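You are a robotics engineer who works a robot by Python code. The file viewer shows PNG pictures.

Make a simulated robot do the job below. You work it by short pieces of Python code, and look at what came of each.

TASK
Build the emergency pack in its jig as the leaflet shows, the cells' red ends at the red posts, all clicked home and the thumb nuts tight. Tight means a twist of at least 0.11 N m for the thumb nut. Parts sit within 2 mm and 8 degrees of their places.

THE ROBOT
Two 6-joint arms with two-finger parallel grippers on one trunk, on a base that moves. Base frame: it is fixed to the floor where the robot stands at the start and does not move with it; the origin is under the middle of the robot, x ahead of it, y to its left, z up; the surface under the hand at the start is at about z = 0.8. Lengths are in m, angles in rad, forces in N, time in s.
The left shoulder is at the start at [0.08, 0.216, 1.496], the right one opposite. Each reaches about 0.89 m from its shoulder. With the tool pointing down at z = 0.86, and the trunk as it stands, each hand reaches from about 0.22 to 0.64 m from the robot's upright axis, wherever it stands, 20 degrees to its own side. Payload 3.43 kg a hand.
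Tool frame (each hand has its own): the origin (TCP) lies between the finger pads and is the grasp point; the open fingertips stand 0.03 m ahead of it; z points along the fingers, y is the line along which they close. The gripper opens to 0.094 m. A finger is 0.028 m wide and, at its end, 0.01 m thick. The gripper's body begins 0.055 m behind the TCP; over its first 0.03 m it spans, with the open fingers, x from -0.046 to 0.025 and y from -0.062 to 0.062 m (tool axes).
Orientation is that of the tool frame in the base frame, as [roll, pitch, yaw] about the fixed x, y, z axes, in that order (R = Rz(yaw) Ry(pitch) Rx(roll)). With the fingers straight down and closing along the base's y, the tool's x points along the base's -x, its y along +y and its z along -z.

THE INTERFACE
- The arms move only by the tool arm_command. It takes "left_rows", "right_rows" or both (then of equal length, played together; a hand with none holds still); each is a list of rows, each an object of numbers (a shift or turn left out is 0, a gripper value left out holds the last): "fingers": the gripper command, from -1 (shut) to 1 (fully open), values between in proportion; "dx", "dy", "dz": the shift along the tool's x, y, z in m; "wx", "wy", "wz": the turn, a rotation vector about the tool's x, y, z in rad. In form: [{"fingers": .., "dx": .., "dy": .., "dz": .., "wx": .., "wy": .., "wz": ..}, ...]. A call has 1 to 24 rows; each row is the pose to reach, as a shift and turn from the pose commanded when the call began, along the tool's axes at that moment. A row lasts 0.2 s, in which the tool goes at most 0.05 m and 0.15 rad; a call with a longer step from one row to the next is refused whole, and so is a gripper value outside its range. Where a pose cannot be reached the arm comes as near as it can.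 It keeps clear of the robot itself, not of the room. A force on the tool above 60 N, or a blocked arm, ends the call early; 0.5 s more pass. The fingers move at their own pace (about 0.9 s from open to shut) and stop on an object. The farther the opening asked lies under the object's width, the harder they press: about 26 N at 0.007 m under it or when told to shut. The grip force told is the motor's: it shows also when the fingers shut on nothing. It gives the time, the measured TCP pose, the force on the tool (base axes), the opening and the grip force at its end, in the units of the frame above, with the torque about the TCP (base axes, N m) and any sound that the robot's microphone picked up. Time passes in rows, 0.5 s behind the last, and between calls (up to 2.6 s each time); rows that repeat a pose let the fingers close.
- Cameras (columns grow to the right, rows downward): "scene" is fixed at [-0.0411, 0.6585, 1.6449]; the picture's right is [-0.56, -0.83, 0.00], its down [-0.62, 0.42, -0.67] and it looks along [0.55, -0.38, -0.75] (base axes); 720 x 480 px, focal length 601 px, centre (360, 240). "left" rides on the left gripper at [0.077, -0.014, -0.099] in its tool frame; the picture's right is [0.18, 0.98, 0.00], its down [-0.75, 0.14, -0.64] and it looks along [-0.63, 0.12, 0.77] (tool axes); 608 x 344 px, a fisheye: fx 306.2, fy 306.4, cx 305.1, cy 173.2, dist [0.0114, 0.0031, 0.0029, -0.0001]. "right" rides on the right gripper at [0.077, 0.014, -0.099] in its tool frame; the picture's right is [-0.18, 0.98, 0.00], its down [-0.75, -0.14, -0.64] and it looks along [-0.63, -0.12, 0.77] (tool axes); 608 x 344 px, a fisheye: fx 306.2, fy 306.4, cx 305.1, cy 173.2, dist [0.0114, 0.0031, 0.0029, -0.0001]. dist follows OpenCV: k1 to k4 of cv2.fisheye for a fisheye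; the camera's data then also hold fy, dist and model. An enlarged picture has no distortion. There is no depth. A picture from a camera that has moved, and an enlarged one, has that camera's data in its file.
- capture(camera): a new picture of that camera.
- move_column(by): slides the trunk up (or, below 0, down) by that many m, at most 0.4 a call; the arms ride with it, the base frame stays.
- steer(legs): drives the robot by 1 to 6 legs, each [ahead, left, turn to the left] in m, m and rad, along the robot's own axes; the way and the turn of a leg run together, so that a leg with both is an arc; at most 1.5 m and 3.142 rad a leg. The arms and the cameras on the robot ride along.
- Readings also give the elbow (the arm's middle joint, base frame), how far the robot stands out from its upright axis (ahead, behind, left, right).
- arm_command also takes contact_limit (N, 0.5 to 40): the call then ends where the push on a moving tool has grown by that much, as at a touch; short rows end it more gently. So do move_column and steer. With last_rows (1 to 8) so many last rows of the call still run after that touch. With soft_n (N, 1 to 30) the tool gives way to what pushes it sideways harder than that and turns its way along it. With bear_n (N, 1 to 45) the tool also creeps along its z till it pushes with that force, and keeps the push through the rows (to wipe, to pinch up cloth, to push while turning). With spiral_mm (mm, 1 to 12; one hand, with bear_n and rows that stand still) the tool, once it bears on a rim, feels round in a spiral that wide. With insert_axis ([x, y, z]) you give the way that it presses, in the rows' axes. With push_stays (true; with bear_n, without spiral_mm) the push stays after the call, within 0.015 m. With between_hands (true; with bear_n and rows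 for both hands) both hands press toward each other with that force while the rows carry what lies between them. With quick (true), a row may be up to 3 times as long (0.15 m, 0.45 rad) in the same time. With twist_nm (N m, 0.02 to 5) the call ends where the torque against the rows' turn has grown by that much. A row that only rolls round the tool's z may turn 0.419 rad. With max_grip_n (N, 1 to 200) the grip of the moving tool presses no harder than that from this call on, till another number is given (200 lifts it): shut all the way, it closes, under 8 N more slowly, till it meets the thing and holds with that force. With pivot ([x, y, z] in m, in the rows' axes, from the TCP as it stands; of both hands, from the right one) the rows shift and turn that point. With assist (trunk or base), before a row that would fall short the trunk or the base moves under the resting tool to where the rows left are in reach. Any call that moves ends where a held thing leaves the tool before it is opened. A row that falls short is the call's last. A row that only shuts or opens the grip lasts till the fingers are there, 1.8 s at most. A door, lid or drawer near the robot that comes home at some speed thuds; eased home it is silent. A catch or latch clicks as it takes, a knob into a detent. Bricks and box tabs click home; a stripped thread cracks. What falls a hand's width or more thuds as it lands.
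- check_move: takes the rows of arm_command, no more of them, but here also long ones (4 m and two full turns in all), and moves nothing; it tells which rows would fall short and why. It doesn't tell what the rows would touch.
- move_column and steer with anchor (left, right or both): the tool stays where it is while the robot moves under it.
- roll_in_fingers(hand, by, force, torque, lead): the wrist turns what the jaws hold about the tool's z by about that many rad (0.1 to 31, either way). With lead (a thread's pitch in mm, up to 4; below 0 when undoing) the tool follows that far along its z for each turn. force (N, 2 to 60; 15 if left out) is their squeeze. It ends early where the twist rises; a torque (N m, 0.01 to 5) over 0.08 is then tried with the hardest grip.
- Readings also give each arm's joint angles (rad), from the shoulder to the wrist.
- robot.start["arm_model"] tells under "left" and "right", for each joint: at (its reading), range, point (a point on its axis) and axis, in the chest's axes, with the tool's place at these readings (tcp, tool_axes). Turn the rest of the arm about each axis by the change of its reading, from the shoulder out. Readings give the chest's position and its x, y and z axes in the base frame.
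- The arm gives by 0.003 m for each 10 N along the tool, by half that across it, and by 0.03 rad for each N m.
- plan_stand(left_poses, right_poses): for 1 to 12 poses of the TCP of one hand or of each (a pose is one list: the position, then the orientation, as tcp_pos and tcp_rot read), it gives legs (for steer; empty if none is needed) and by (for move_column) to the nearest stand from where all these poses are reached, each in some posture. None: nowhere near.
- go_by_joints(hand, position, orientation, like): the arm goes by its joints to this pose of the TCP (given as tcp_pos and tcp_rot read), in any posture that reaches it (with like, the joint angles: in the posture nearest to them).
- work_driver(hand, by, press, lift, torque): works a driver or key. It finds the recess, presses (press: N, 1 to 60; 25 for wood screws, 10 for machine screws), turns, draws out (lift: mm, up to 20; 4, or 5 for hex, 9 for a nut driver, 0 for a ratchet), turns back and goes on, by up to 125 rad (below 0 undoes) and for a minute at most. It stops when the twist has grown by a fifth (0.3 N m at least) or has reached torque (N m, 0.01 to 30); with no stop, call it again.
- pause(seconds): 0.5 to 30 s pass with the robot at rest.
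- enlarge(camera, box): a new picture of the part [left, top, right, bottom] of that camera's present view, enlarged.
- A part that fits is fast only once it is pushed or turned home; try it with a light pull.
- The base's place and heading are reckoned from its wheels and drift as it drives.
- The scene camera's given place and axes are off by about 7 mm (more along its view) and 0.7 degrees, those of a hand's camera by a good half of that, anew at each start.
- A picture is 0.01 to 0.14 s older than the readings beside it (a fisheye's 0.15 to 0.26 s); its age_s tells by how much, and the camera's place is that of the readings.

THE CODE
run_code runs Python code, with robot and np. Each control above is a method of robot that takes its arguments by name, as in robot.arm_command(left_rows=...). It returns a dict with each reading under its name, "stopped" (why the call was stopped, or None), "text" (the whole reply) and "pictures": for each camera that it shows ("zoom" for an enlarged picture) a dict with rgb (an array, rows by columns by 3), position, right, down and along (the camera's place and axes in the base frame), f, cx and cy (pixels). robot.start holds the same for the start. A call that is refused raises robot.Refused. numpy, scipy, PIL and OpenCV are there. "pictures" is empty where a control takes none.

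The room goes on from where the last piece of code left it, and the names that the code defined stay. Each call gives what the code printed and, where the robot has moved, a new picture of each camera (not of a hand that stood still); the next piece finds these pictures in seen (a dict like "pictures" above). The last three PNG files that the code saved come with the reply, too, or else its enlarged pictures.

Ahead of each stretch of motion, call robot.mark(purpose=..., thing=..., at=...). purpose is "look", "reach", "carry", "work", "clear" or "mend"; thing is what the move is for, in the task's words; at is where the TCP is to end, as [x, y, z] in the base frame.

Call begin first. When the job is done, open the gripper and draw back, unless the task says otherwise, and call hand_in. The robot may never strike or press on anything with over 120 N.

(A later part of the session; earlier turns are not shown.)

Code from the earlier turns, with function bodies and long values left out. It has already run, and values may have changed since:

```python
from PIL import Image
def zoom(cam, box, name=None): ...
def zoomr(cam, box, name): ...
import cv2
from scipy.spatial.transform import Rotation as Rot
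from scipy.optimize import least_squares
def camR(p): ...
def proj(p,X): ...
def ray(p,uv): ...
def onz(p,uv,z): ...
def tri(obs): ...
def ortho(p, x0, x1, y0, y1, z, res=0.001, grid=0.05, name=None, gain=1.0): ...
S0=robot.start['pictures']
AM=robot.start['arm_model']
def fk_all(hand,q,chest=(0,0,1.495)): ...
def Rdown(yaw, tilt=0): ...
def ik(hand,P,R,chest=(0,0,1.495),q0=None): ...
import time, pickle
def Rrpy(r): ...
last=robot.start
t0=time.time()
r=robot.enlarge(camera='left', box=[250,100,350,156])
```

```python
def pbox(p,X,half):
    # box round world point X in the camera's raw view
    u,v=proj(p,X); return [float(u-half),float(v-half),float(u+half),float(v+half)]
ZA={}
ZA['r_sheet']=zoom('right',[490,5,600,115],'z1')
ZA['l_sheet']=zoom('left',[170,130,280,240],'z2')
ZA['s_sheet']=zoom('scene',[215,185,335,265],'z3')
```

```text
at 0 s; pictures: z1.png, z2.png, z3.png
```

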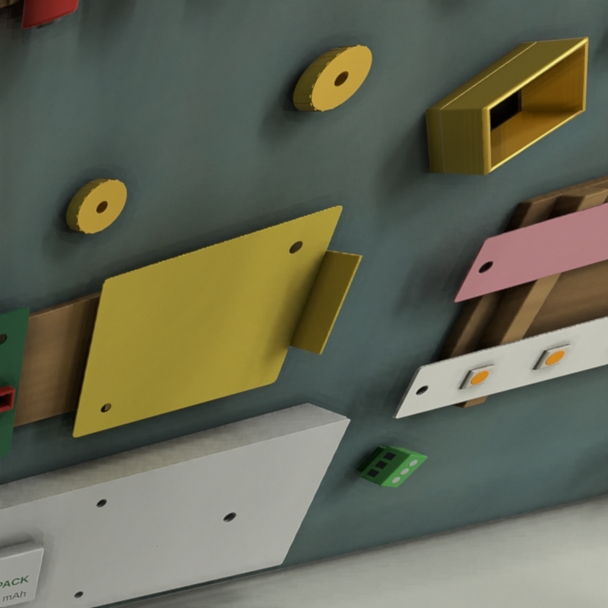

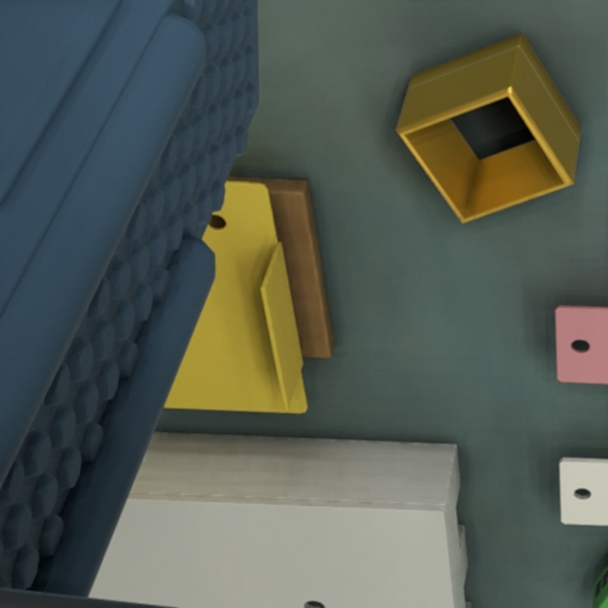

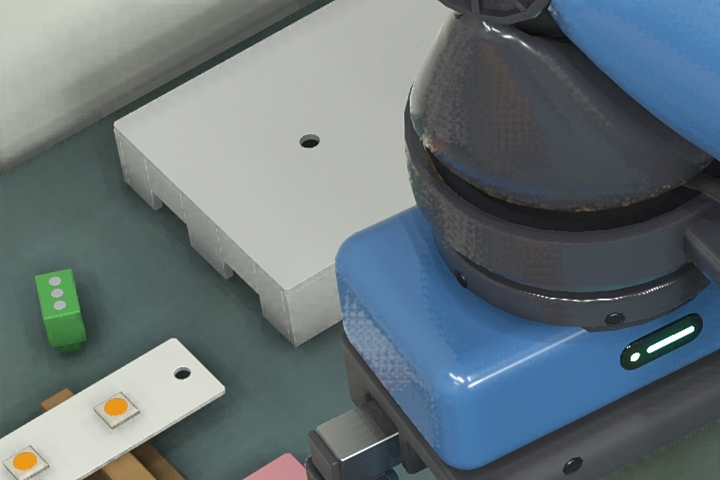

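```python
a,b,c=ZA['r_sheet'],ZA['l_sheet'],ZA['s_sheet']
for n,o in dict(hole=[(a,(296,247)),(b,(217,222))],flapTopNear=[(a,(361,256)),(b,(263,288))],flapTopFar=[(a,(321,353)),(b,(287,407))],flapBotNear=[(a,(326,251)),(b,(279,243))],
   coverTopNear=[(a,(349,419)),(b,(444,512)),(c,(286,290))],coverBotNear=[(a,(309,404)),(b,(457,445)),(c,(297,345))],coverHole=[(a,(230,517)),(b,(314,605)),(c,(309,141))],
   pinkhole=[(a,(486,267)),(b,(580,346))],whitehole=[(a,(422,390)),(b,(583,493)),(c,(182,373))]).items():
    print(n,*tri(o))
```

```text
hole [0.5795 0.3277 0.8159] [array([2.9, 5. ]), array([ -2.8, -10.6])]
flapTopNear [0.5839 0.3432 0.8333] [array([3.2, 4.8]), array([ -2.6, -10.5])]
flapTopFar [0.6272 0.3491 0.8327] [array([2.9, 3.8]), array([-1.9, -8.7])]
flapBotNear [0.5841 0.3432 0.8156] [array([2.9, 4.8]), array([ -2.6, -10.3])]
coverTopNear [0.6711 0.3893 0.829 ] [array([5.4, 6.5]), array([-14.9,  -1.5]), array([-2.9, 16.6])]
coverBotNear [0.6705 0.3894 0.804 ] [array([4.7, 5.5]), array([-15.2,   0.1]), array([-3.2, 16.8])]
coverHole [0.7238 0.3529 0.8287] [array([3.7, 6.1]), array([-13.1,  -0. ]), array([-2.6, 16.5])]
pinkhole [0.6057 0.4241 0.8164] [array([3.6, 4.3]), array([-2.2, -9.7])]
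whitehole [0.6653 0.4287 0.8209] [array([6.1, 6.3]), array([-14.7,  -0.4]), array([-2. , 17.6])]
at 0 s; pictures: none, as the robot has not moved
```

```python
sc=S0['scene']
print('right leg foot',onz(sc,(522,350),0.0))
for z in (0.77,0.7,0.6,0.5,0.4,0.3,0.2): print(z,onz(sc,(358,380),z),onz(sc,(358,478),z), onz(sc,(580,405),z),onz(sc,(490,460),z))
ZA['l_wide']=zoom('left',[0,0,608,344])
ZA['r_wide']=zoom('right',[0,0,608,344],'z1')
ZA['s_floor']=zoom('scene',[240,200,660,480],'z2')
ortho(ZA['l_wide'],-0.2,0.7,-0.5,0.9,0.3,res=0.002,grid=0.1,name='z3');
print(robot.plan_stand(left_poses=[[0.715,0.445,0.835,3.1416,0,3.1416],[0.49,0.63,0.835,3.1416,0,3.1416],[0.54,-0.14,0.85,3.1416,0,3.1416],[0.44,0.2,0.92,3.1416,0,3.1416]],right_poses=[[0.61,-0.32,0.835,3.1416,0,3.1416],[0.5,-0.1,0.92,3.1416,0,3.1416]])['text'])
```

```text
right leg foot [ 0.5015 -0.3313  0.    ]
0.77 [0.3565 0.3909 0.77  ] [0.2267 0.4792 0.77  ] [0.1241 0.1278 0.77  ] [0.1388 0.3039 0.77  ]
0.7 [0.3883 0.3695 0.7   ] [0.2481 0.4648 0.7   ] [0.1374 0.0853 0.7   ] [0.1532 0.2756 0.7   ]
0.6 [0.4338 0.3389 0.6   ] [0.2787 0.4443 0.6   ] [0.1562 0.0246 0.6   ] [0.1738 0.235  0.6   ]
0.5 [0.4792 0.3083 0.5   ] [0.3093 0.4238 0.5   ] [ 0.1751 -0.036   0.5   ] [0.1943 0.1945 0.5   ]
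0.4 [0.5247 0.2777 0.4   ] [0.3399 0.4033 0.4   ] [ 0.194  -0.0967  0.4   ] [0.2149 0.154  0.4   ]
0.3 [0.5701 0.2472 0.3   ] [0.3705 0.3828 0.3   ] [ 0.2129 -0.1574  0.3   ] [0.2355 0.1135 0.3   ]
0.2 [0.6156 0.2166 0.2   ] [0.4011 0.3623 0.2   ] [ 0.2318 -0.218   0.2   ] [0.256  0.0729 0.2   ]
legs: None
by: None
at 0 s; pictures: scene, z1.png, z2.png, z3.png
```

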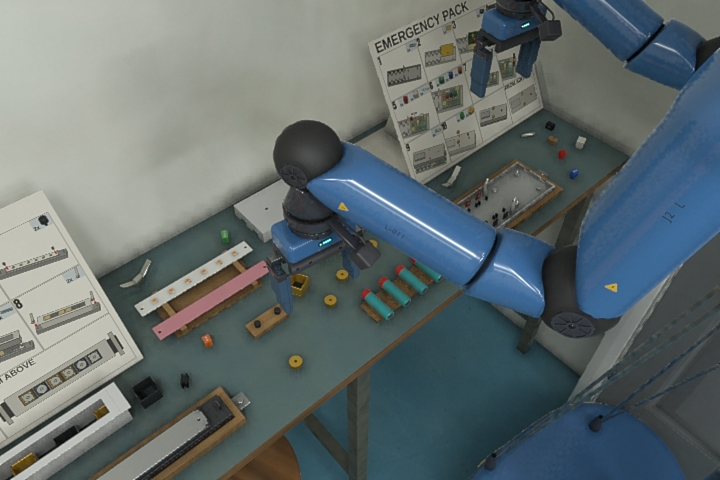

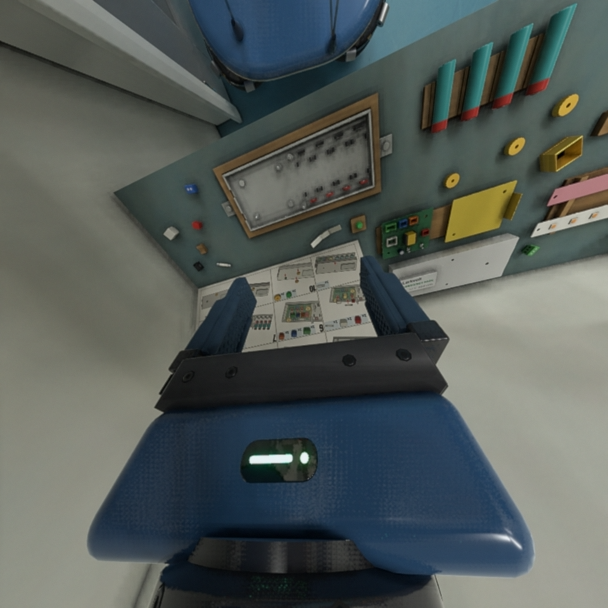

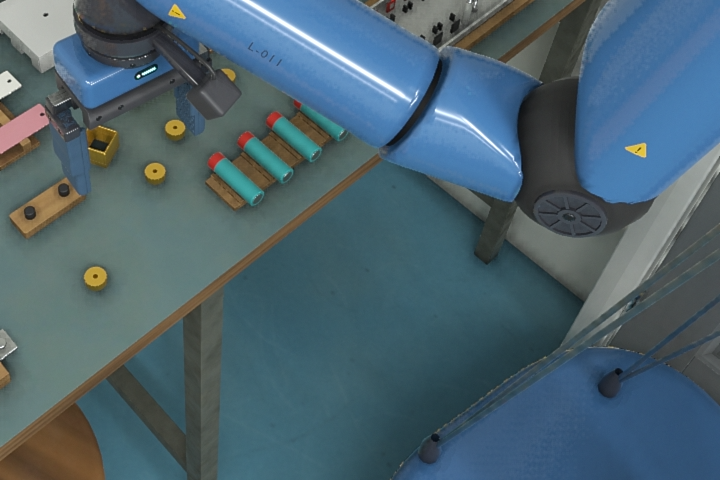

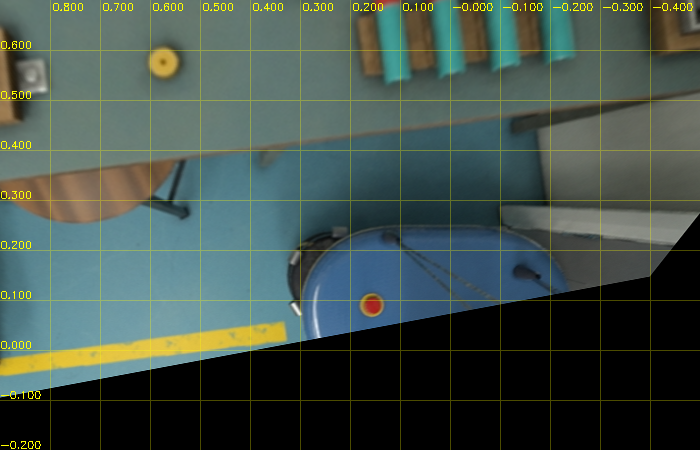

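```python
CMD={h:[np.array(AM[h]['tcp'])+np.array([0.0002,-0.0002,1.495]),Rdown(0)] for h in('left','right')}
LOG=[]
def upd(r,quiet=False):
    global last
    last=dict(last); last.update({k:v for k,v in r.items() if k!='pictures'}); 
    LOG.append({k:v for k,v in r.items() if k!='pictures'})
    if not quiet: brief(r)
    return r
def meas(h): return np.array(last[h+'_tcp_pos']),Rrpy(last[h+'_tcp_rot'])
def yawtilt(R):
    e=Rot.from_matrix(R@np.diag([-1.,1,-1])).as_euler('ZYX'); return np.degrees(e)
def brief(r):
    print('t',r.get('t'),'stopped:',r.get('stopped'))
    for h in('left','right'):
        if h+'_tcp_pos' in r:
            P,R=np.array(r[h+'_tcp_pos']),Rrpy(r[h+'_tcp_rot'])
            print(' ',h,P,'ypr',np.round(yawtilt(R),2),'d_cmd mm',np.round(1000*(P-CMD[h][0]),1),'F',r[h+'_force'],'T',r[h+'_torque'],'gap',r[h+'_finger_gap'],'grip',r[h+'_gripper_force'])
    skip=('t:','left_','right_','trunk travel','robot x','stands out','chest axes')
    for l in r['text'].split('\n'):
        if not l.startswith(skip): print('   |',l)
robot.mark(purpose='reach',thing='yellow insulating sheet',at=[0.605,0.346,0.85])
r=robot.steer(legs=[[0.07,0.02,0]])
upd(r); print(r['text'])
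```

```text
t 1.9 stopped: None
  left [0.4624 0.4486 1.0198] ypr [ 0.03  0.11 -0.02] d_cmd mm [70.9 22.1  0.3] F [-0.6, 0.1, 0.5] T [-0.01, -0.04, -0.01] gap 0.0943 grip 0.0
  right [ 0.6165 -0.0129  1.0855] ypr [0.03 0.06 0.03] d_cmd mm [70.  22.2 -0.5] F [0.5, 0.5, 0.3] T [0.0, -0.03, 0.02] gap 0.0938 grip 0.2
   | chest position: [0.0714, 0.0217, 1.4941]
t: 1.9
left_tcp_pos: [0.4624, 0.4486, 1.0198]
left_tcp_rot: [3.142, -0.002, -3.141]
left_force: [-0.6, 0.1, 0.5]
left_torque: [-0.01, -0.04, -0.01]
left_finger_gap: 0.0943
left_gripper_force: 0.0
left_joint angles: [0.595, 0.087, 0.0, 1.874, 0.0, -1.962, -0.597]
left_elbow: [0.2072, 0.2752, 1.1375]
right_tcp_pos: [0.6165, -0.0129, 1.0855]
right_tcp_rot: [3.141, -0.001, -3.141]
right_force: [0.5, 0.5, 0.3]
right_torque: [0.0, -0.03, 0.02]
right_finger_gap: 0.0938
right_gripper_force: 0.2
right_joint angles: [-0.37, 0.469, 0.0, 1.541, 0.0, -2.011, 0.37]
right_elbow: [0.335, -0.1217, 1.1867]
trunk travel left (down, up): [-0.827, 0.013]
robot x, y, heading: [0.0734, 0.023, 0.003]
stands out: [0.598, 0.381, 0.489, 0.326]
chest position: [0.0714, 0.0217, 1.4941]
chest axes: [[1.0, 0.0008, -0.0011], [-0.0008, 1.0, -0.0004], [0.0011, 0.0004, 1.0]]
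at 2 s; pictures: scene, right, left
```

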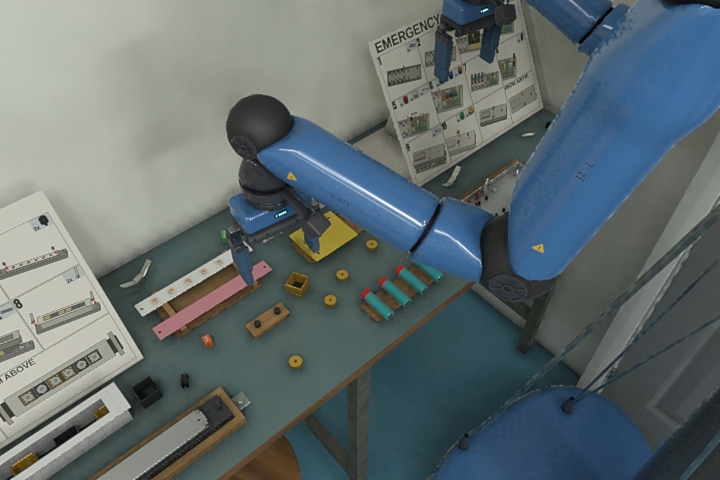

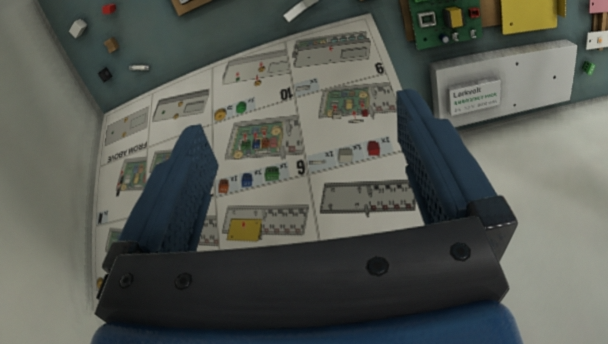

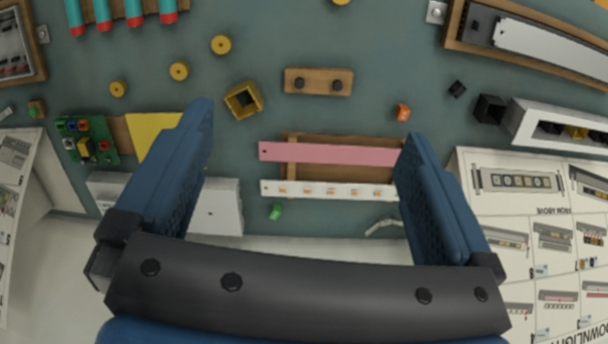

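```python
z=zoom('scene',[455,45,545,105],'z1')
z=zoom('scene',[465,0,555,60],'z2')
z=zoomr('right',[85,120,185,290],'z3')
```

```text
at 2 s; pictures: z1.png, z2.png, z3.png
```

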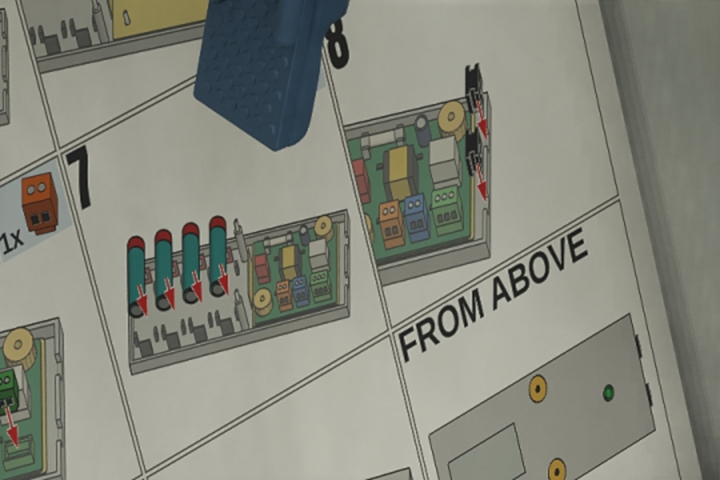

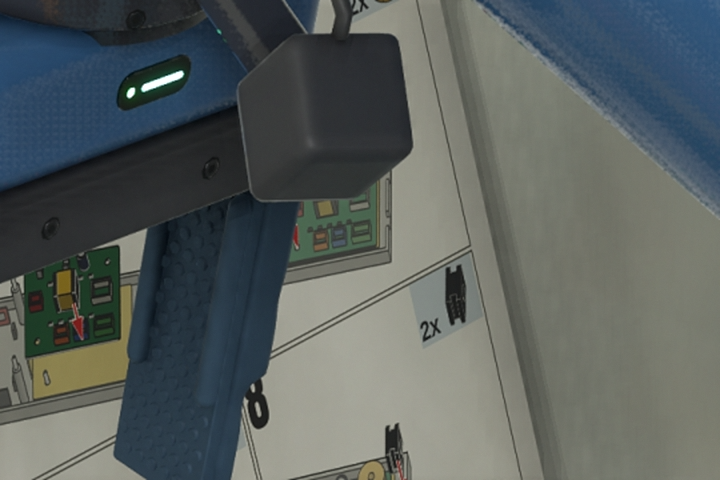

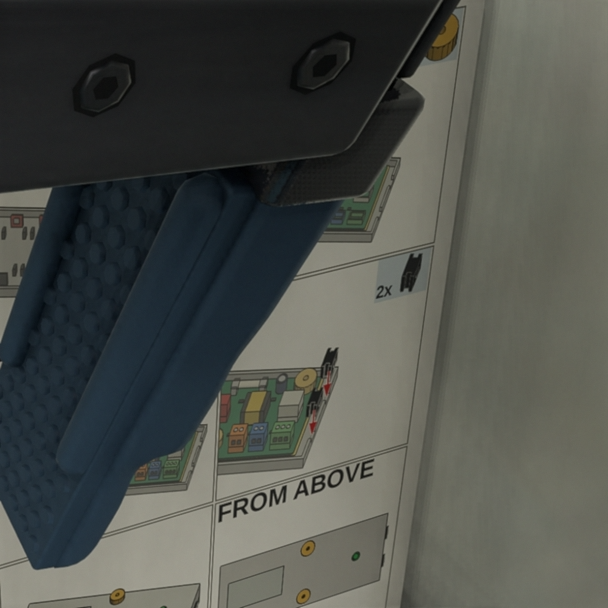

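```python
z=zoomr('right',[215,100,315,200],'z1')
z=zoomr('right',[305,70,405,170],'z2')
z=zoomr('right',[215,160,420,250],'z3')
```

```text
at 2 s; pictures: z1.png, z2.png, z3.png
```

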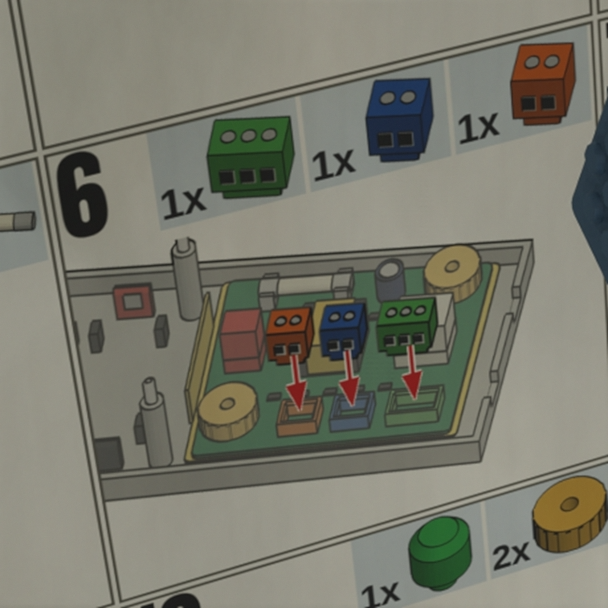

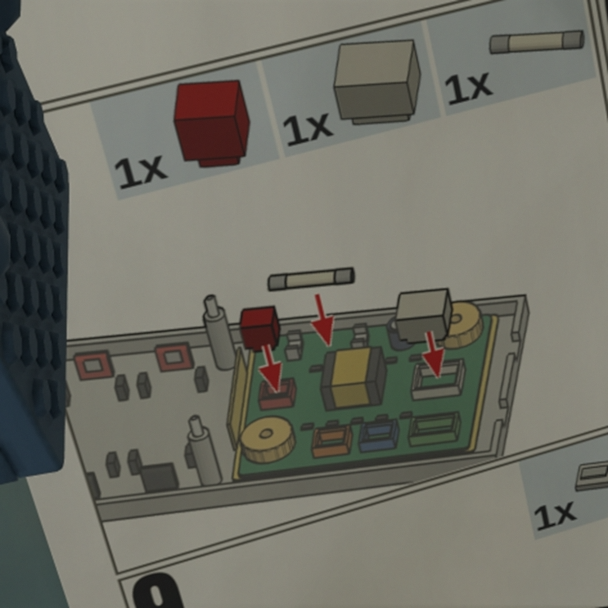

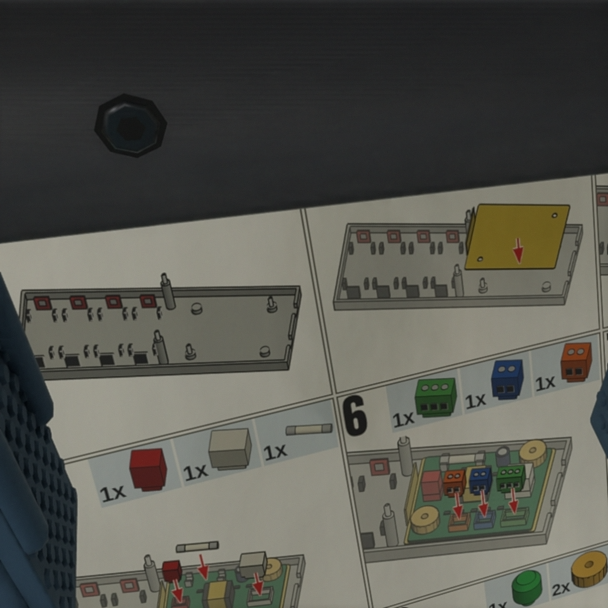

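```python
STOPS=[]; CUR={}
def newstop(cam):
    p=robot.capture(camera=cam)['pictures'][cam]
    s=dict(id=len(STOPS),cam=cam,raw=p,tiles=[],t=last['t'])
    if cam!='scene':
        s['P'],s['R']=meas(cam); s['gap']=last[cam+'_finger_gap']; s['cmd']=[CMD[cam][0].copy(),CMD[cam][1].copy()]
        s['q']=last[cam+'_joint angles']
    STOPS.append(s); CUR[cam]=s; return s
def tilebox(cam,box,name=None):
    p=zoom(cam,box,name); p['stop']=CUR[cam]['id']; CUR[cam]['tiles'].append(p); return p
def tile(cam,X,half=50,name=None,flip=True):
    s=CUR[cam]; u,v=proj(fix(s['raw'],s),X)
    W,H=(720,480) if cam=='scene' else (608,344)
    hx,hy=(half*1.5,half) if cam=='scene' else (half,half)
    if cam!='scene':
        # keep the middle where asked: shrink the box in y at the picture's rim
        if v<0+4 or v>H-4 or u<-hx or u>W+hx: 
            v=min(max(v,4),H-4)
        hy=min(hy,v,H-v)
    u=min(max(u,hx),W-hx); v=min(max(v,hy),H-hy)
    p=tilebox(cam,[float(u-hx),float(v-hy),float(u+hx),float(v+hy)])
    if name: Image.fromarray(p['rgb']).save(name+'.png')
    return p
DELTA={c:np.zeros(6) for c in('left','right','scene')}
def fix(p,s=None,own=True):
    s=s or STOPS[p['stop']]
    R=camR(p); d=DELTA[s['cam']].copy()
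    if own and 'eps' in s: d=d+s['eps']
    R2=R@Rot.from_rotvec(d[3:]).as_matrix()
    q=dict(p); q['position']=p['position']+R@d[:3]; q['right'],q['down'],q['along']=R2.T
    return q
for h in('left','right'):
    CMD[h][0]=CMD[h][0]+np.array([0.0712,0.0219,0])
    s=newstop(h); p=s['raw']
    print(h, s['R'].T@(p['position']-s['P']), '\n', (s['R'].T@camR(p)).T, p['age_s'])
newstop('scene')
for b in ([60,60,260,260],[200,0,400,200],[200,120,400,300],[350,0,550,200],[0,0,160,160]): tilebox('left',b)
for b in ([400,0,600,140],[250,0,450,60],[40,0,240,100]): tilebox('right',b)
for b in ([270,190,390,270],[270,260,390,340],[190,210,310,290],[130,280,250,360],[260,310,380,390]): tilebox('scene',b)
def sheet(ims,name,ncol=3):
    hh=max(i.shape[0] for i in ims); ww=max(i.shape[1] for i in ims)
    nr=(len(ims)+ncol-1)//ncol; out=np.zeros((nr*hh,min(ncol,len(ims))*ww,3),np.uint8)
    for k,i in enumerate(ims): out[(k//ncol)*hh:(k//ncol)*hh+i.shape[0],(k%ncol)*ww:(k%ncol)*ww+i.shape[1]]=i
    Image.fromarray(out).save(name+'.png')
sheet([t['rgb'] for t in CUR['left']['tiles']],'z1')
sheet([t['rgb'] for t in CUR['right']['tiles']],'z2')
Image.fromarray(CUR['scene']['tiles'][0]['rgb']).save('z3.png')
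```

```text
left [ 0.079  -0.0149 -0.0995] 
 [[ 0.1838  0.983  -0.0003]
 [-0.7532  0.1406 -0.6426]
 [-0.6316  0.1184  0.7662]] 0.24
right [ 0.075   0.0142 -0.1005] 
 [[-0.1839  0.9829  0.0014]
 [-0.7535 -0.1401 -0.6424]
 [-0.6312 -0.1192  0.7664]] 0.188
at 2 s; pictures: z1.png, z2.png, z3.png
```

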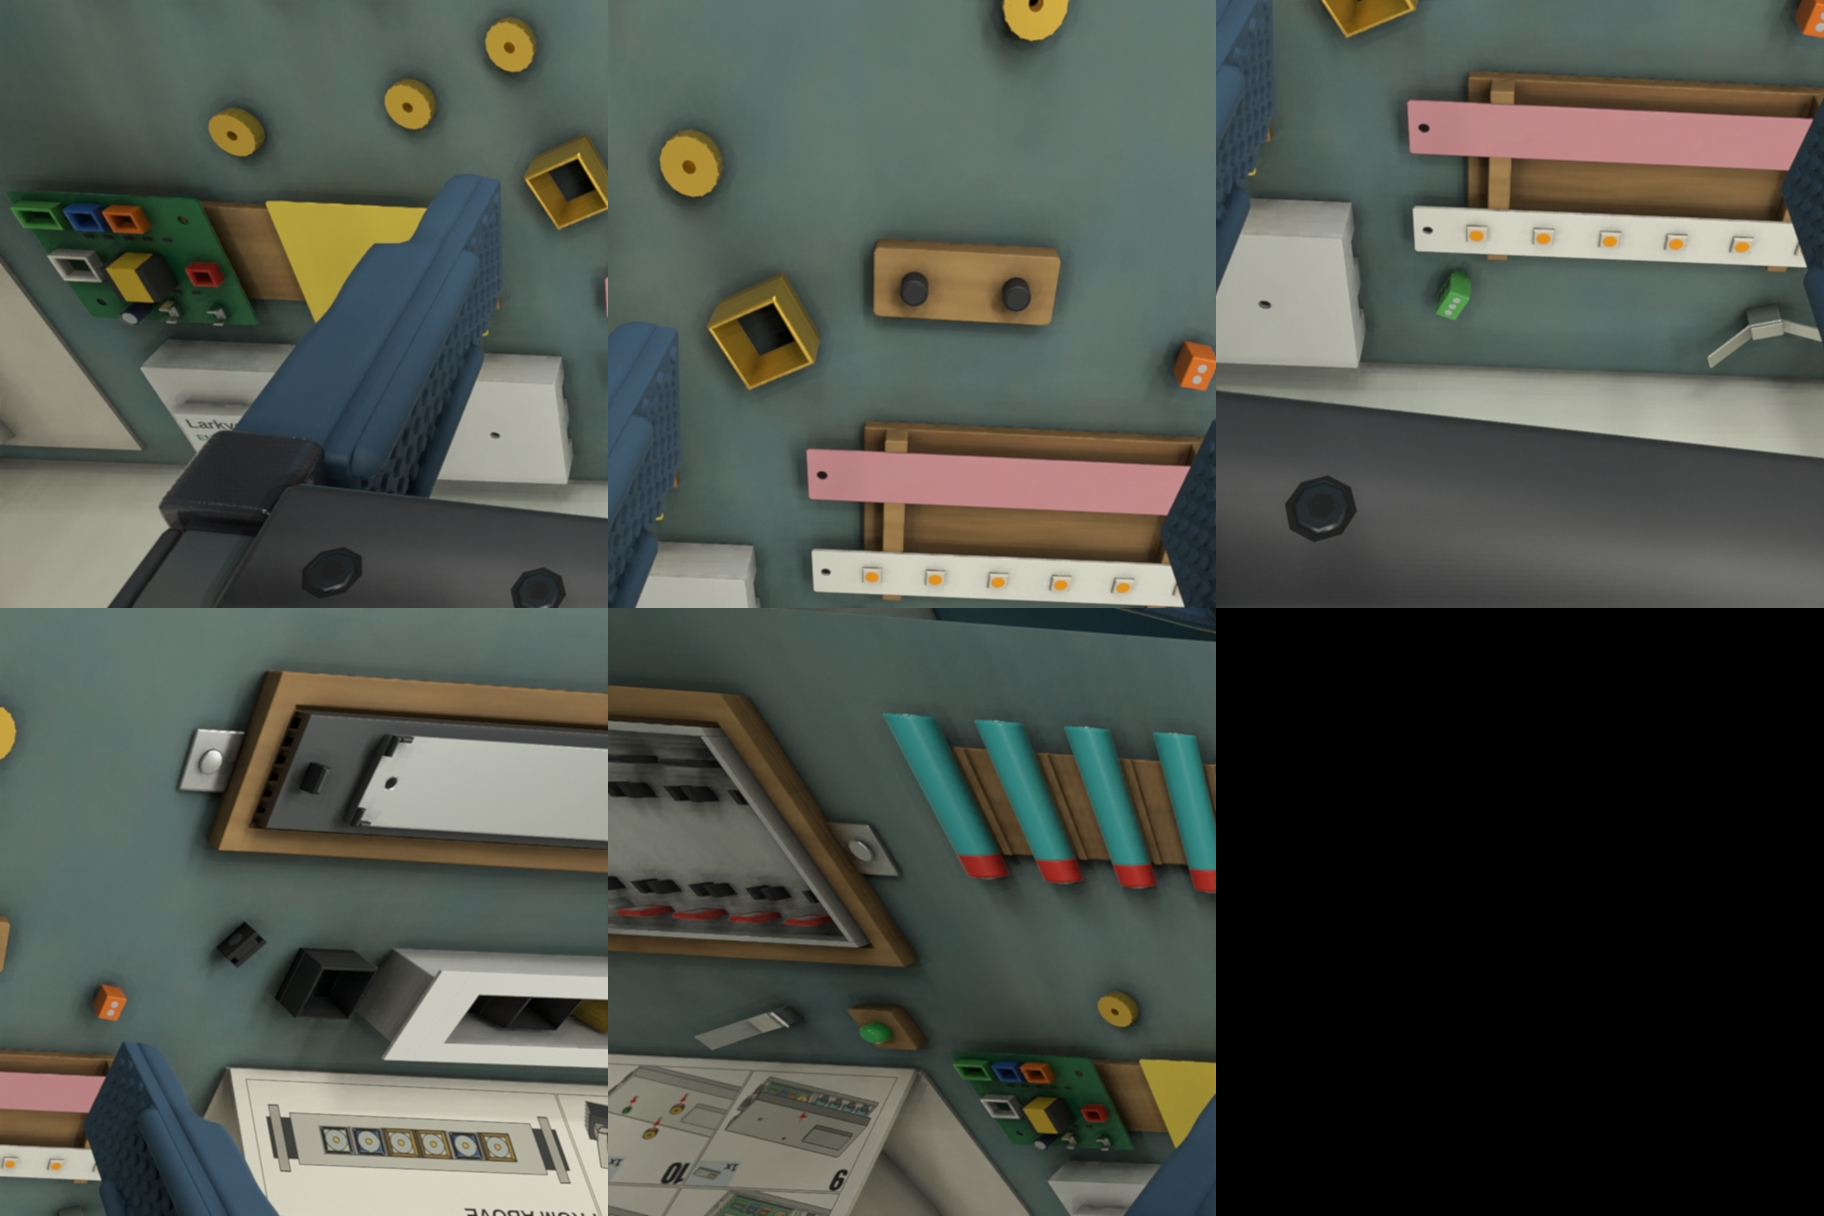

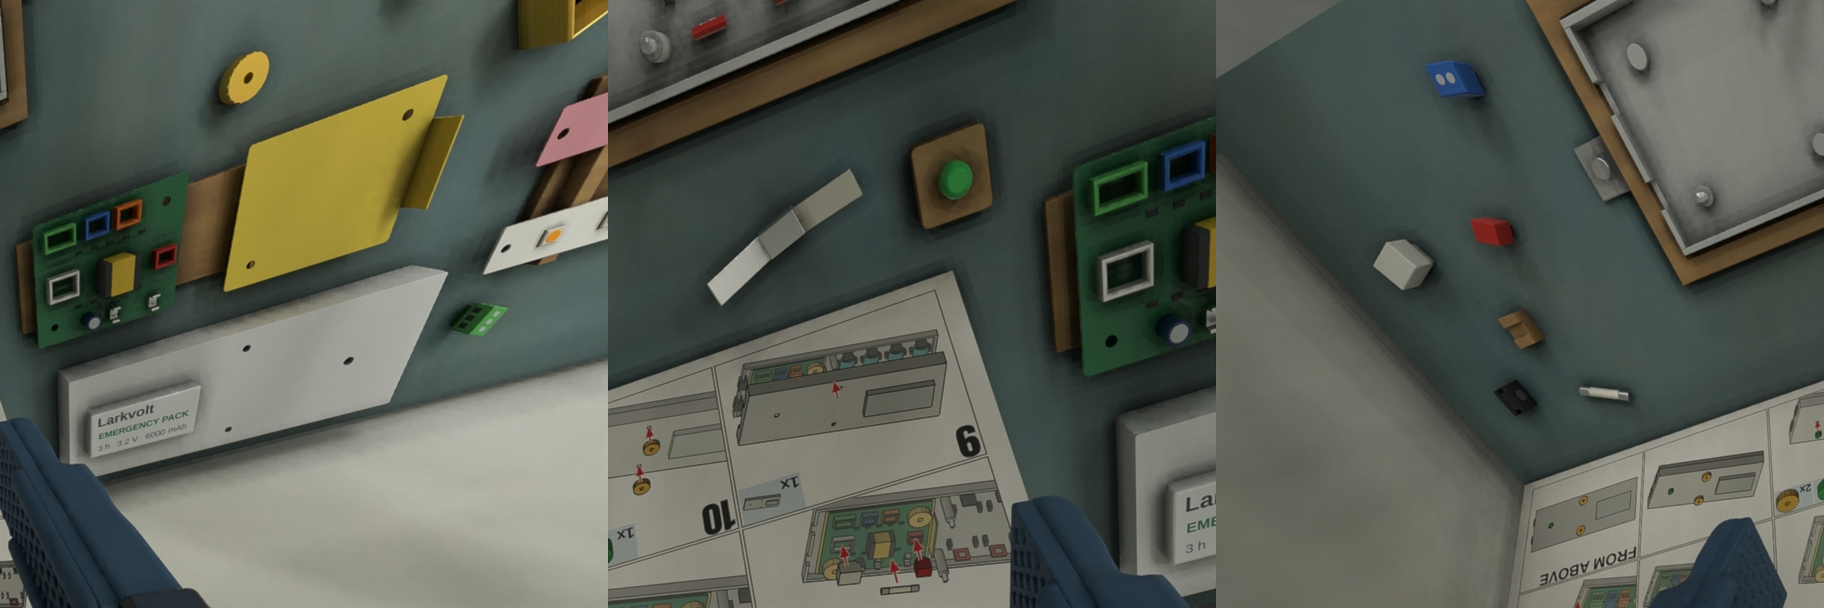

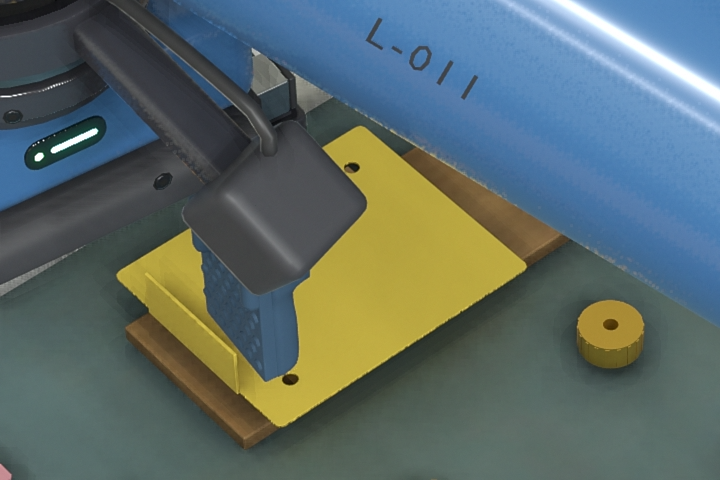

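```python
ortho(ZA['r_wide'],0.2,0.8,-0.55,0.15,0.8,res=0.001,name='z1',gain=1.5)
ortho(S0['scene'],0.2,0.8,-0.55,0.15,0.8,res=0.001,name='z2',gain=1.5);
print('door frame foot', onz(sc,(577,385),0), onz(sc,(600,395),0))
print(tri([(ZA['r_wide'],(219,127)),(ZA['s_floor'],(585,302))]), tri([(ZA['r_wide'],(240,122)),(ZA['s_floor'],(563,345))]))
```

```text
door frame foot [ 0.3195 -0.3817  0.    ] [ 0.258  -0.4133  0.    ]
(array([ 0.2976, -0.3578,  0.1141]), [array([4.5, 2.8]), array([11.4, -1.1])]) (array([ 0.2824, -0.2864,  0.0619]), [array([0.8, 0.6]), array([2.2, 0. ])])
at 2 s; pictures: z1.png, z2.png
```

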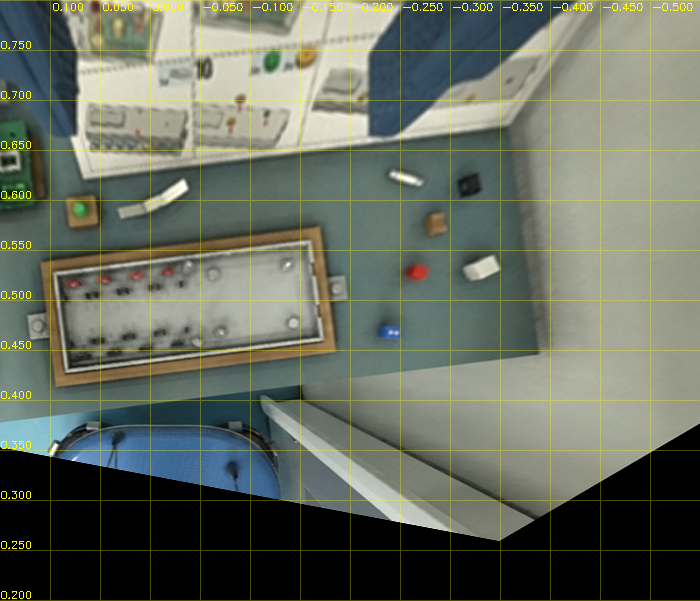

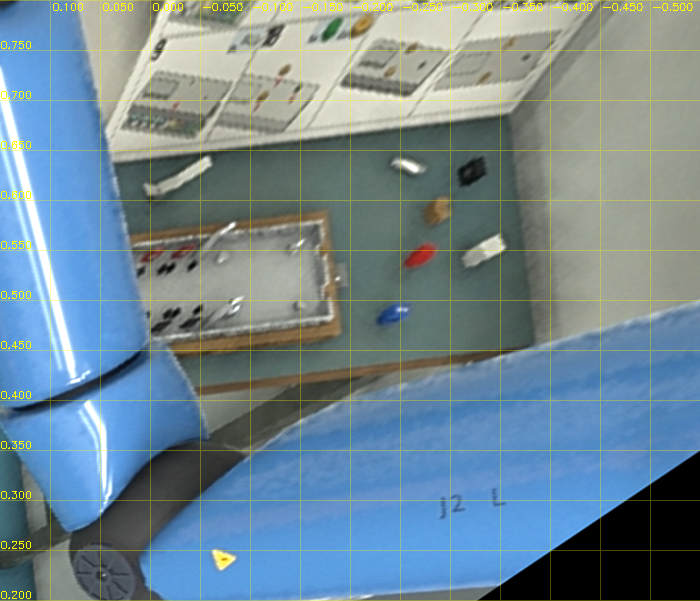

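```python
from scipy.spatial.transform import Slerp
D2R=np.pi/180
def g2f(gap): return float(np.clip(gap/0.094*2-1,-1,1))
FING={'left':1.0,'right':1.0}
def dense(start,wps,blend=0.03):
    # wps: list of dict(P,R,v,w,gap,blend); returns times, positions, rotations, finger commands
    Ps=[start[0]]+[np.array(w['P'],float) for w in wps]; Rs=[start[1]]
    for w in wps: Rs.append(w.get('R',Rs[-1]))
    Fs=[start[2]]
    for w in wps: Fs.append(g2f(w['gap']) if 'gap' in w else Fs[-1])
    T=[0]
    for i,w in enumerate(wps):
        d=np.linalg.norm(Ps[i+1]-Ps[i]); a=Rot.from_matrix(Rs[i].T@Rs[i+1]).magnitude()
        T.append(T[-1]+max(d/w.get('v',0.2),a/w.get('w',0.66),w.get('T',0.05)))
    T=np.array(T); dt=0.01; ts=np.arange(0,T[-1]+dt,dt); ts[-1]=min(ts[-1],T[-1]); ts=np.minimum(ts,T[-1])
    P=np.stack([np.interp(ts,T,np.array(Ps)[:,k]) for k in range(3)],1)
    Q=Slerp(T,Rot.from_matrix(Rs))(ts).as_quat()
    for i in range(1,len(Q)):
        if Q[i]@Q[i-1]<0: Q[i]=-Q[i]
    F=np.interp(ts,T,Fs)
    return P,Q,F
def plan(h,wps,smooth=0.4):
    P,Q,F=dense((CMD[h][0],CMD[h][1],FING[h]),wps)
    n=max(int(smooth/0.01),1); k=np.ones(n)/n
    A=np.c_[P,Q,F]; A=np.r_[np.repeat(A[:1],n-1,0),A,np.repeat(A[-1:],n-1,0)]
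    A=np.stack([np.convolve(A[:,j],k,'valid') for j in range(8)],1)
    N=int(np.ceil((len(A)-1)/20)); idx=np.linspace(0,len(A)-1,N+1)[1:]
    B=np.stack([np.interp(idx,np.arange(len(A)),A[:,j]) for j in range(8)],1)
    return [(b[:3],Rot.from_quat(b[3:7]).as_matrix(),float(np.clip(b[7],-1,1))) for b in B]
def torows(h,seq,fingers=True):
    P0,R0=CMD[h]; rows=[]
    for P,R,f in seq:
        d=R0.T@(P-P0); w=Rot.from_matrix(R0.T@R).as_rotvec()
        row=dict(dx=float(d[0]),dy=float(d[1]),dz=float(d[2]),wx=float(w[0]),wy=float(w[1]),wz=float(w[2]))
        if fingers and f is not None: row['fingers']=f
        rows.append(row)
    return rows
def mkrows(left,right,smooth,hold=0):
    seqs={h:plan(h,w,smooth) for h,w in(('left',left),('right',right)) if w}
    N=max(len(s) for s in seqs.values())+hold
    for h in seqs: seqs[h]=seqs[h]+[seqs[h][-1]]*(N-len(seqs[h]))
    ws=dict(left=left,right=right)
    return seqs,{h+'_rows':torows(h,s,any('gap' in w for w in ws[h])) for h,s in seqs.items()}
def chk(left=None,right=None,smooth=0.4):
    seqs,a=mkrows(left,right,smooth); print('rows',[len(v) for v in a.values()]); print(robot.check_move(**a)['text'])
def mv(left=None,right=None,smooth=0.4,hold=0,**kw):
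    seqs,a=mkrows(left,right,smooth,hold)
    r=robot.arm_command(**a,**kw)
    for h,s in seqs.items():
        if 'fingers' in a[h+'_rows'][-1]: FING[h]=s[-1][2]
        if r['stopped'] is None and not any(k in kw for k in('bear_n','soft_n')): CMD[h]=[s[-1][0].copy(),s[-1][1].copy()]
        else:
            CMD[h]=[np.array(r[h+'_tcp_pos']),Rrpy(r[h+'_tcp_rot'])]
    return upd(r)
def column(by):
    r=robot.move_column(by=by)
    for h in CMD: CMD[h][0]=CMD[h][0]+[0,0,by]
    return upd(r)
CH=np.array([0.0714,0.0217,1.495])
for P,y,t in [((0.39,-0.26,1.05),35,12),((0.40,-0.26,1.04),35,0),((0.40,-0.26,1.06),35,15),((0.41,-0.27,1.07),35,20)]:
    print(P,*ik('right',np.array(P),Rdown(y*D2R,t*D2R),CH))
print(Rdown(0,0.2)[:,2])
chk(left=[dict(P=(0.595,0.345,1.03),R=Rdown(7.8*D2R),gap=0.035)],right=[dict(P=(0.40,-0.26,1.06),R=Rdown(35*D2R,15*D2R))])
```

```text
(0.39, -0.26, 1.05) [ 0.4166 -0.3134  0.      2.3564  0.191  -1.9276 -0.9502] 8.164473242363351e-11 [ 0.0812 -0.1631  1.139 ]
(0.4, -0.26, 1.04) [ 0.2586 -0.235   0.      2.2594 -0.0001 -2.0071 -0.8695] 0.007204052110869089 [ 0.1044 -0.1817  1.1341]
(0.4, -0.26, 1.06) [ 0.4381 -0.2929  0.      2.3661  0.242  -1.9307 -0.9471] 1.3036538383104808e-11 [ 0.0885 -0.1647  1.1375]
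(0.41, -0.27, 1.07) [ 0.5224 -0.2701  0.      2.3641  0.3362 -1.9221 -0.9893] 1.2820343334701706e-12 [ 0.0983 -0.1636  1.136 ]
[ 0.1987  0.     -0.9801]
rows [11, 11]
right hand would fall short: row 2, 3, 4, 5 (row 2: joint 5 at its end (1 is at the shoulder); short by 0.027 m and 0.052 rad; another posture of the arm reaches the last pose; with assist the robot looks for a place from which the rows are in reach)
at 2 s; pictures: scene
```

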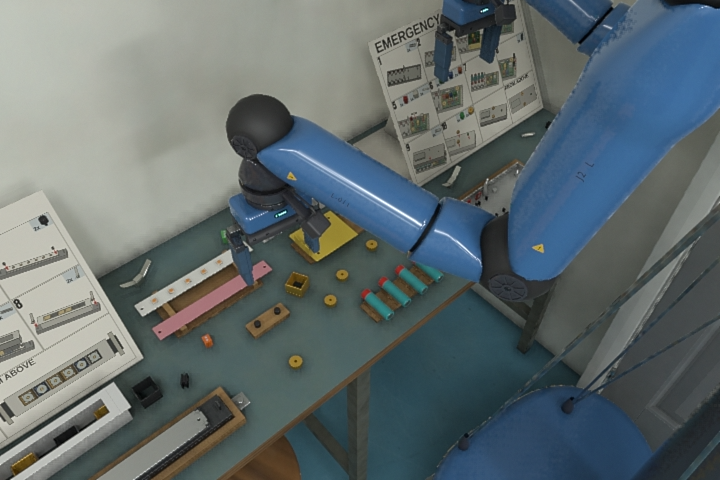

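```python
Lw=[dict(P=(0.595,0.345,1.02),R=Rdown(7.8*D2R),gap=0.035,v=0.12)]
Rw=[dict(P=(0.575,-0.06,1.055),R=Rdown(6*D2R,8*D2R)),dict(P=(0.40,-0.26,1.06),R=Rdown(35*D2R,15*D2R))]
seqs,a=mkrows(Lw,Rw,0.4); c=robot.check_move(**a)['text']; print(c)
if 'short' not in c:
    robot.mark(purpose='reach',thing='yellow insulating sheet',at=[0.605,0.346,0.85])
    mv(Lw,Rw)
```

```text
every row is in reach
t 4.6 stopped: stopped in row 11 (right hand): the arm was blocked (forearm on something outside); the commanded pose is now the measured one
  left [0.5925 0.3445 1.0187] ypr [8.11 0.4  0.03] d_cmd mm [0. 0. 0.] F [-0.2, 0.1, 0.3] T [0.02, 0.01, -0.01] gap 0.0348 grip 0.0
  right [ 0.4057 -0.2513  1.0583] ypr [ 33.95 -15.18   0.44] d_cmd mm [0. 0. 0.] F [-0.9, 0.4, -0.1] T [0.02, -0.02, -0.01] gap 0.0938 grip 0.2
   | left joints allow a turn about the tool's z of: [2.793, -2.967]
   | right joints allow a turn about the tool's z of: [3.84, -2.094]
   | the right forearm leant on something, up to 26 N
   | chest position: [0.0696, 0.0222, 1.4957]
   | stops so far: 1
   | stopped in row 11 (right hand): the arm was blocked (forearm on something outside); the commanded pose is now the measured one
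at 5 s; pictures: scene, right, left
```

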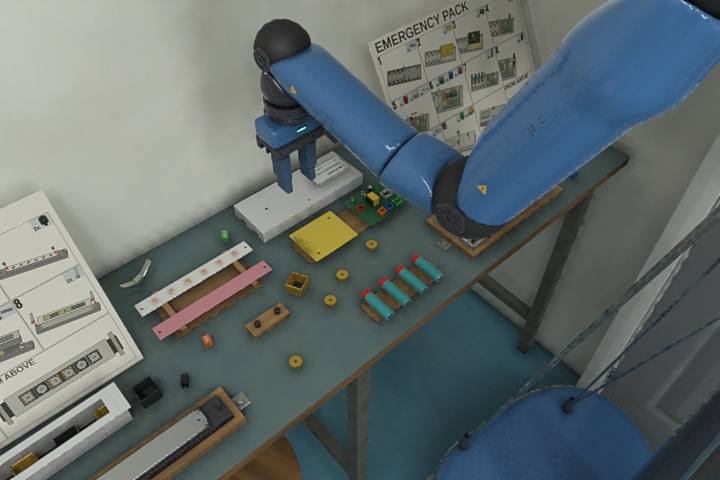

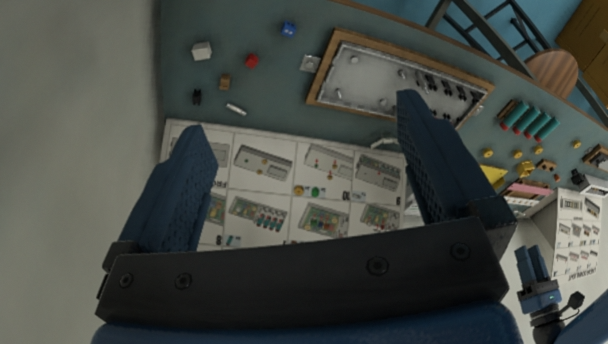

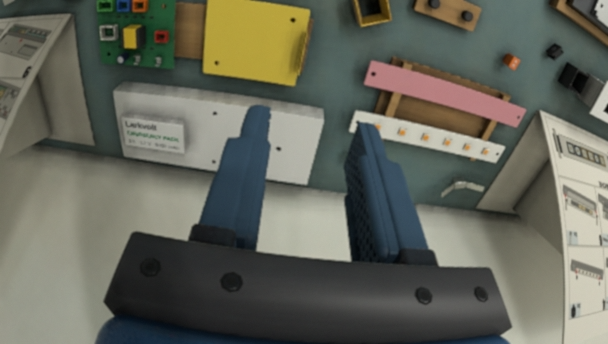

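```python
for c in('left','right','scene'): newstop(c)
p=tilebox('scene',[480,160,720,420],'z1')
q=tilebox('right',[0,0,608,344],'z2')
w=tilebox('left',[0,0,608,344],'z3')
print(last['right_joint angles'],last['right_elbow'],last['stands out'])
print(fk_all('right',last['right_joint angles'],np.array(last['chest position']))[2])
```

```text
[0.398, -0.29, 0.0, 2.358, 0.239, -1.915, -0.892] [0.0851, -0.1684, 1.1379] [0.572, 0.381, 0.376, 0.357]
[array([ 0.1492, -0.1936,  1.5978]), array([ 0.1493, -0.1937,  1.4959]), array([ 0.1207, -0.1816,  1.3917]), array([ 0.0865, -0.1672,  1.138 ]), array([ 0.1851, -0.2086,  1.1539]), array([ 0.36  , -0.2822,  1.257 ]), array([ 0.3751, -0.2716,  1.1895])]
at 5 s; pictures: z1.png, z2.png, z3.png
```

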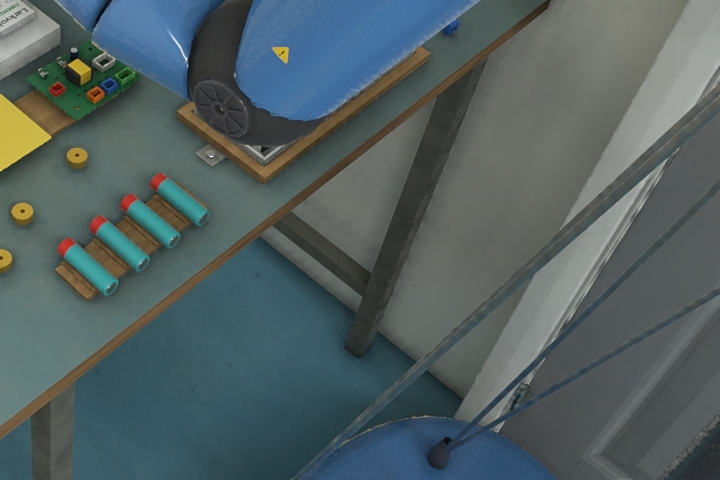

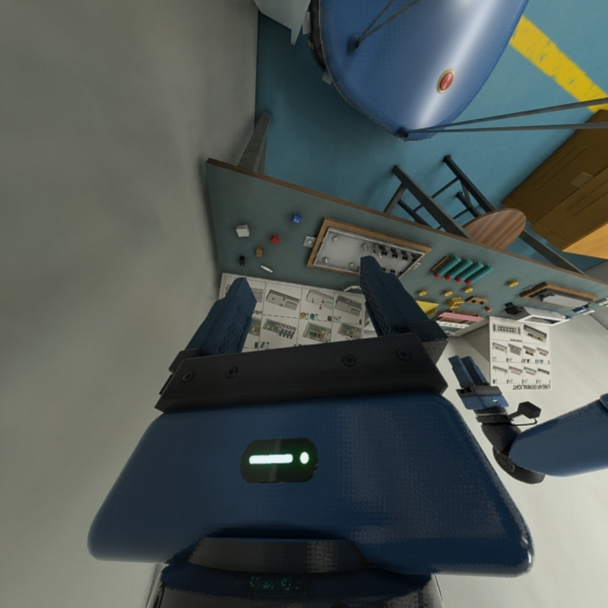

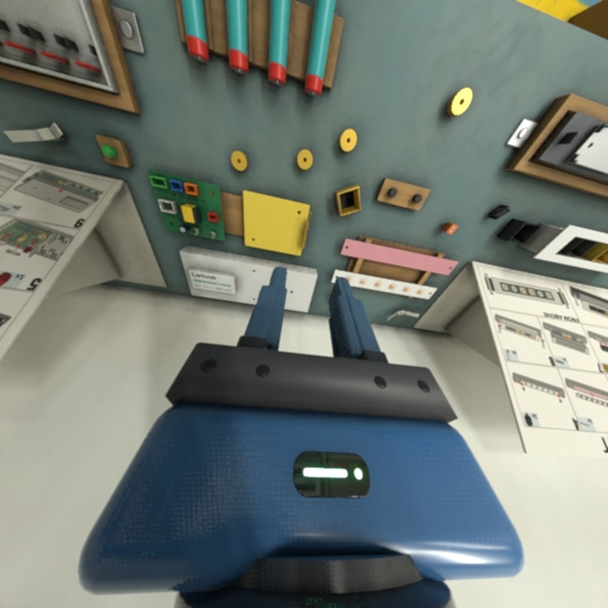

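```python
for uv in [(293,44),(300,28),(259,12),(256,110)]: print(uv,onz(q,uv,0))
for uv in [(240,122),(232,122),(219,127)]: print(uv,onz(ZA['r_wide'],uv,0))
for uv in [(105,113),(150,110)]: print(uv,onz(ZA['l_wide'],uv,0))
ortho(q,0.0,0.7,-0.55,0.15,0.0,res=0.0015,grid=0.1,name='z1',gain=1.5)
ortho(ZA['r_wide'],0.0,0.7,-0.55,0.15,0.0,res=0.0015,grid=0.1,name='z2',gain=1.5);
```

```text
(293, 44) [ 0.2742 -0.298   0.    ]
(300, 28) [ 0.2356 -0.2863  0.    ]
(259, 12) [ 0.265  -0.4216  0.    ]
(256, 110) [ 0.4874 -0.3908  0.    ]
(240, 122) [ 0.2694 -0.3039  0.    ]
(232, 122) [ 0.2623 -0.3413  0.    ]
(219, 127) [ 0.2662 -0.4106  0.    ]
(105, 113) [ 0.3132 -0.4864  0.    ]
(150, 110) [ 0.2675 -0.2887  0.    ]
at 5 s; pictures: z1.png, z2.png
```

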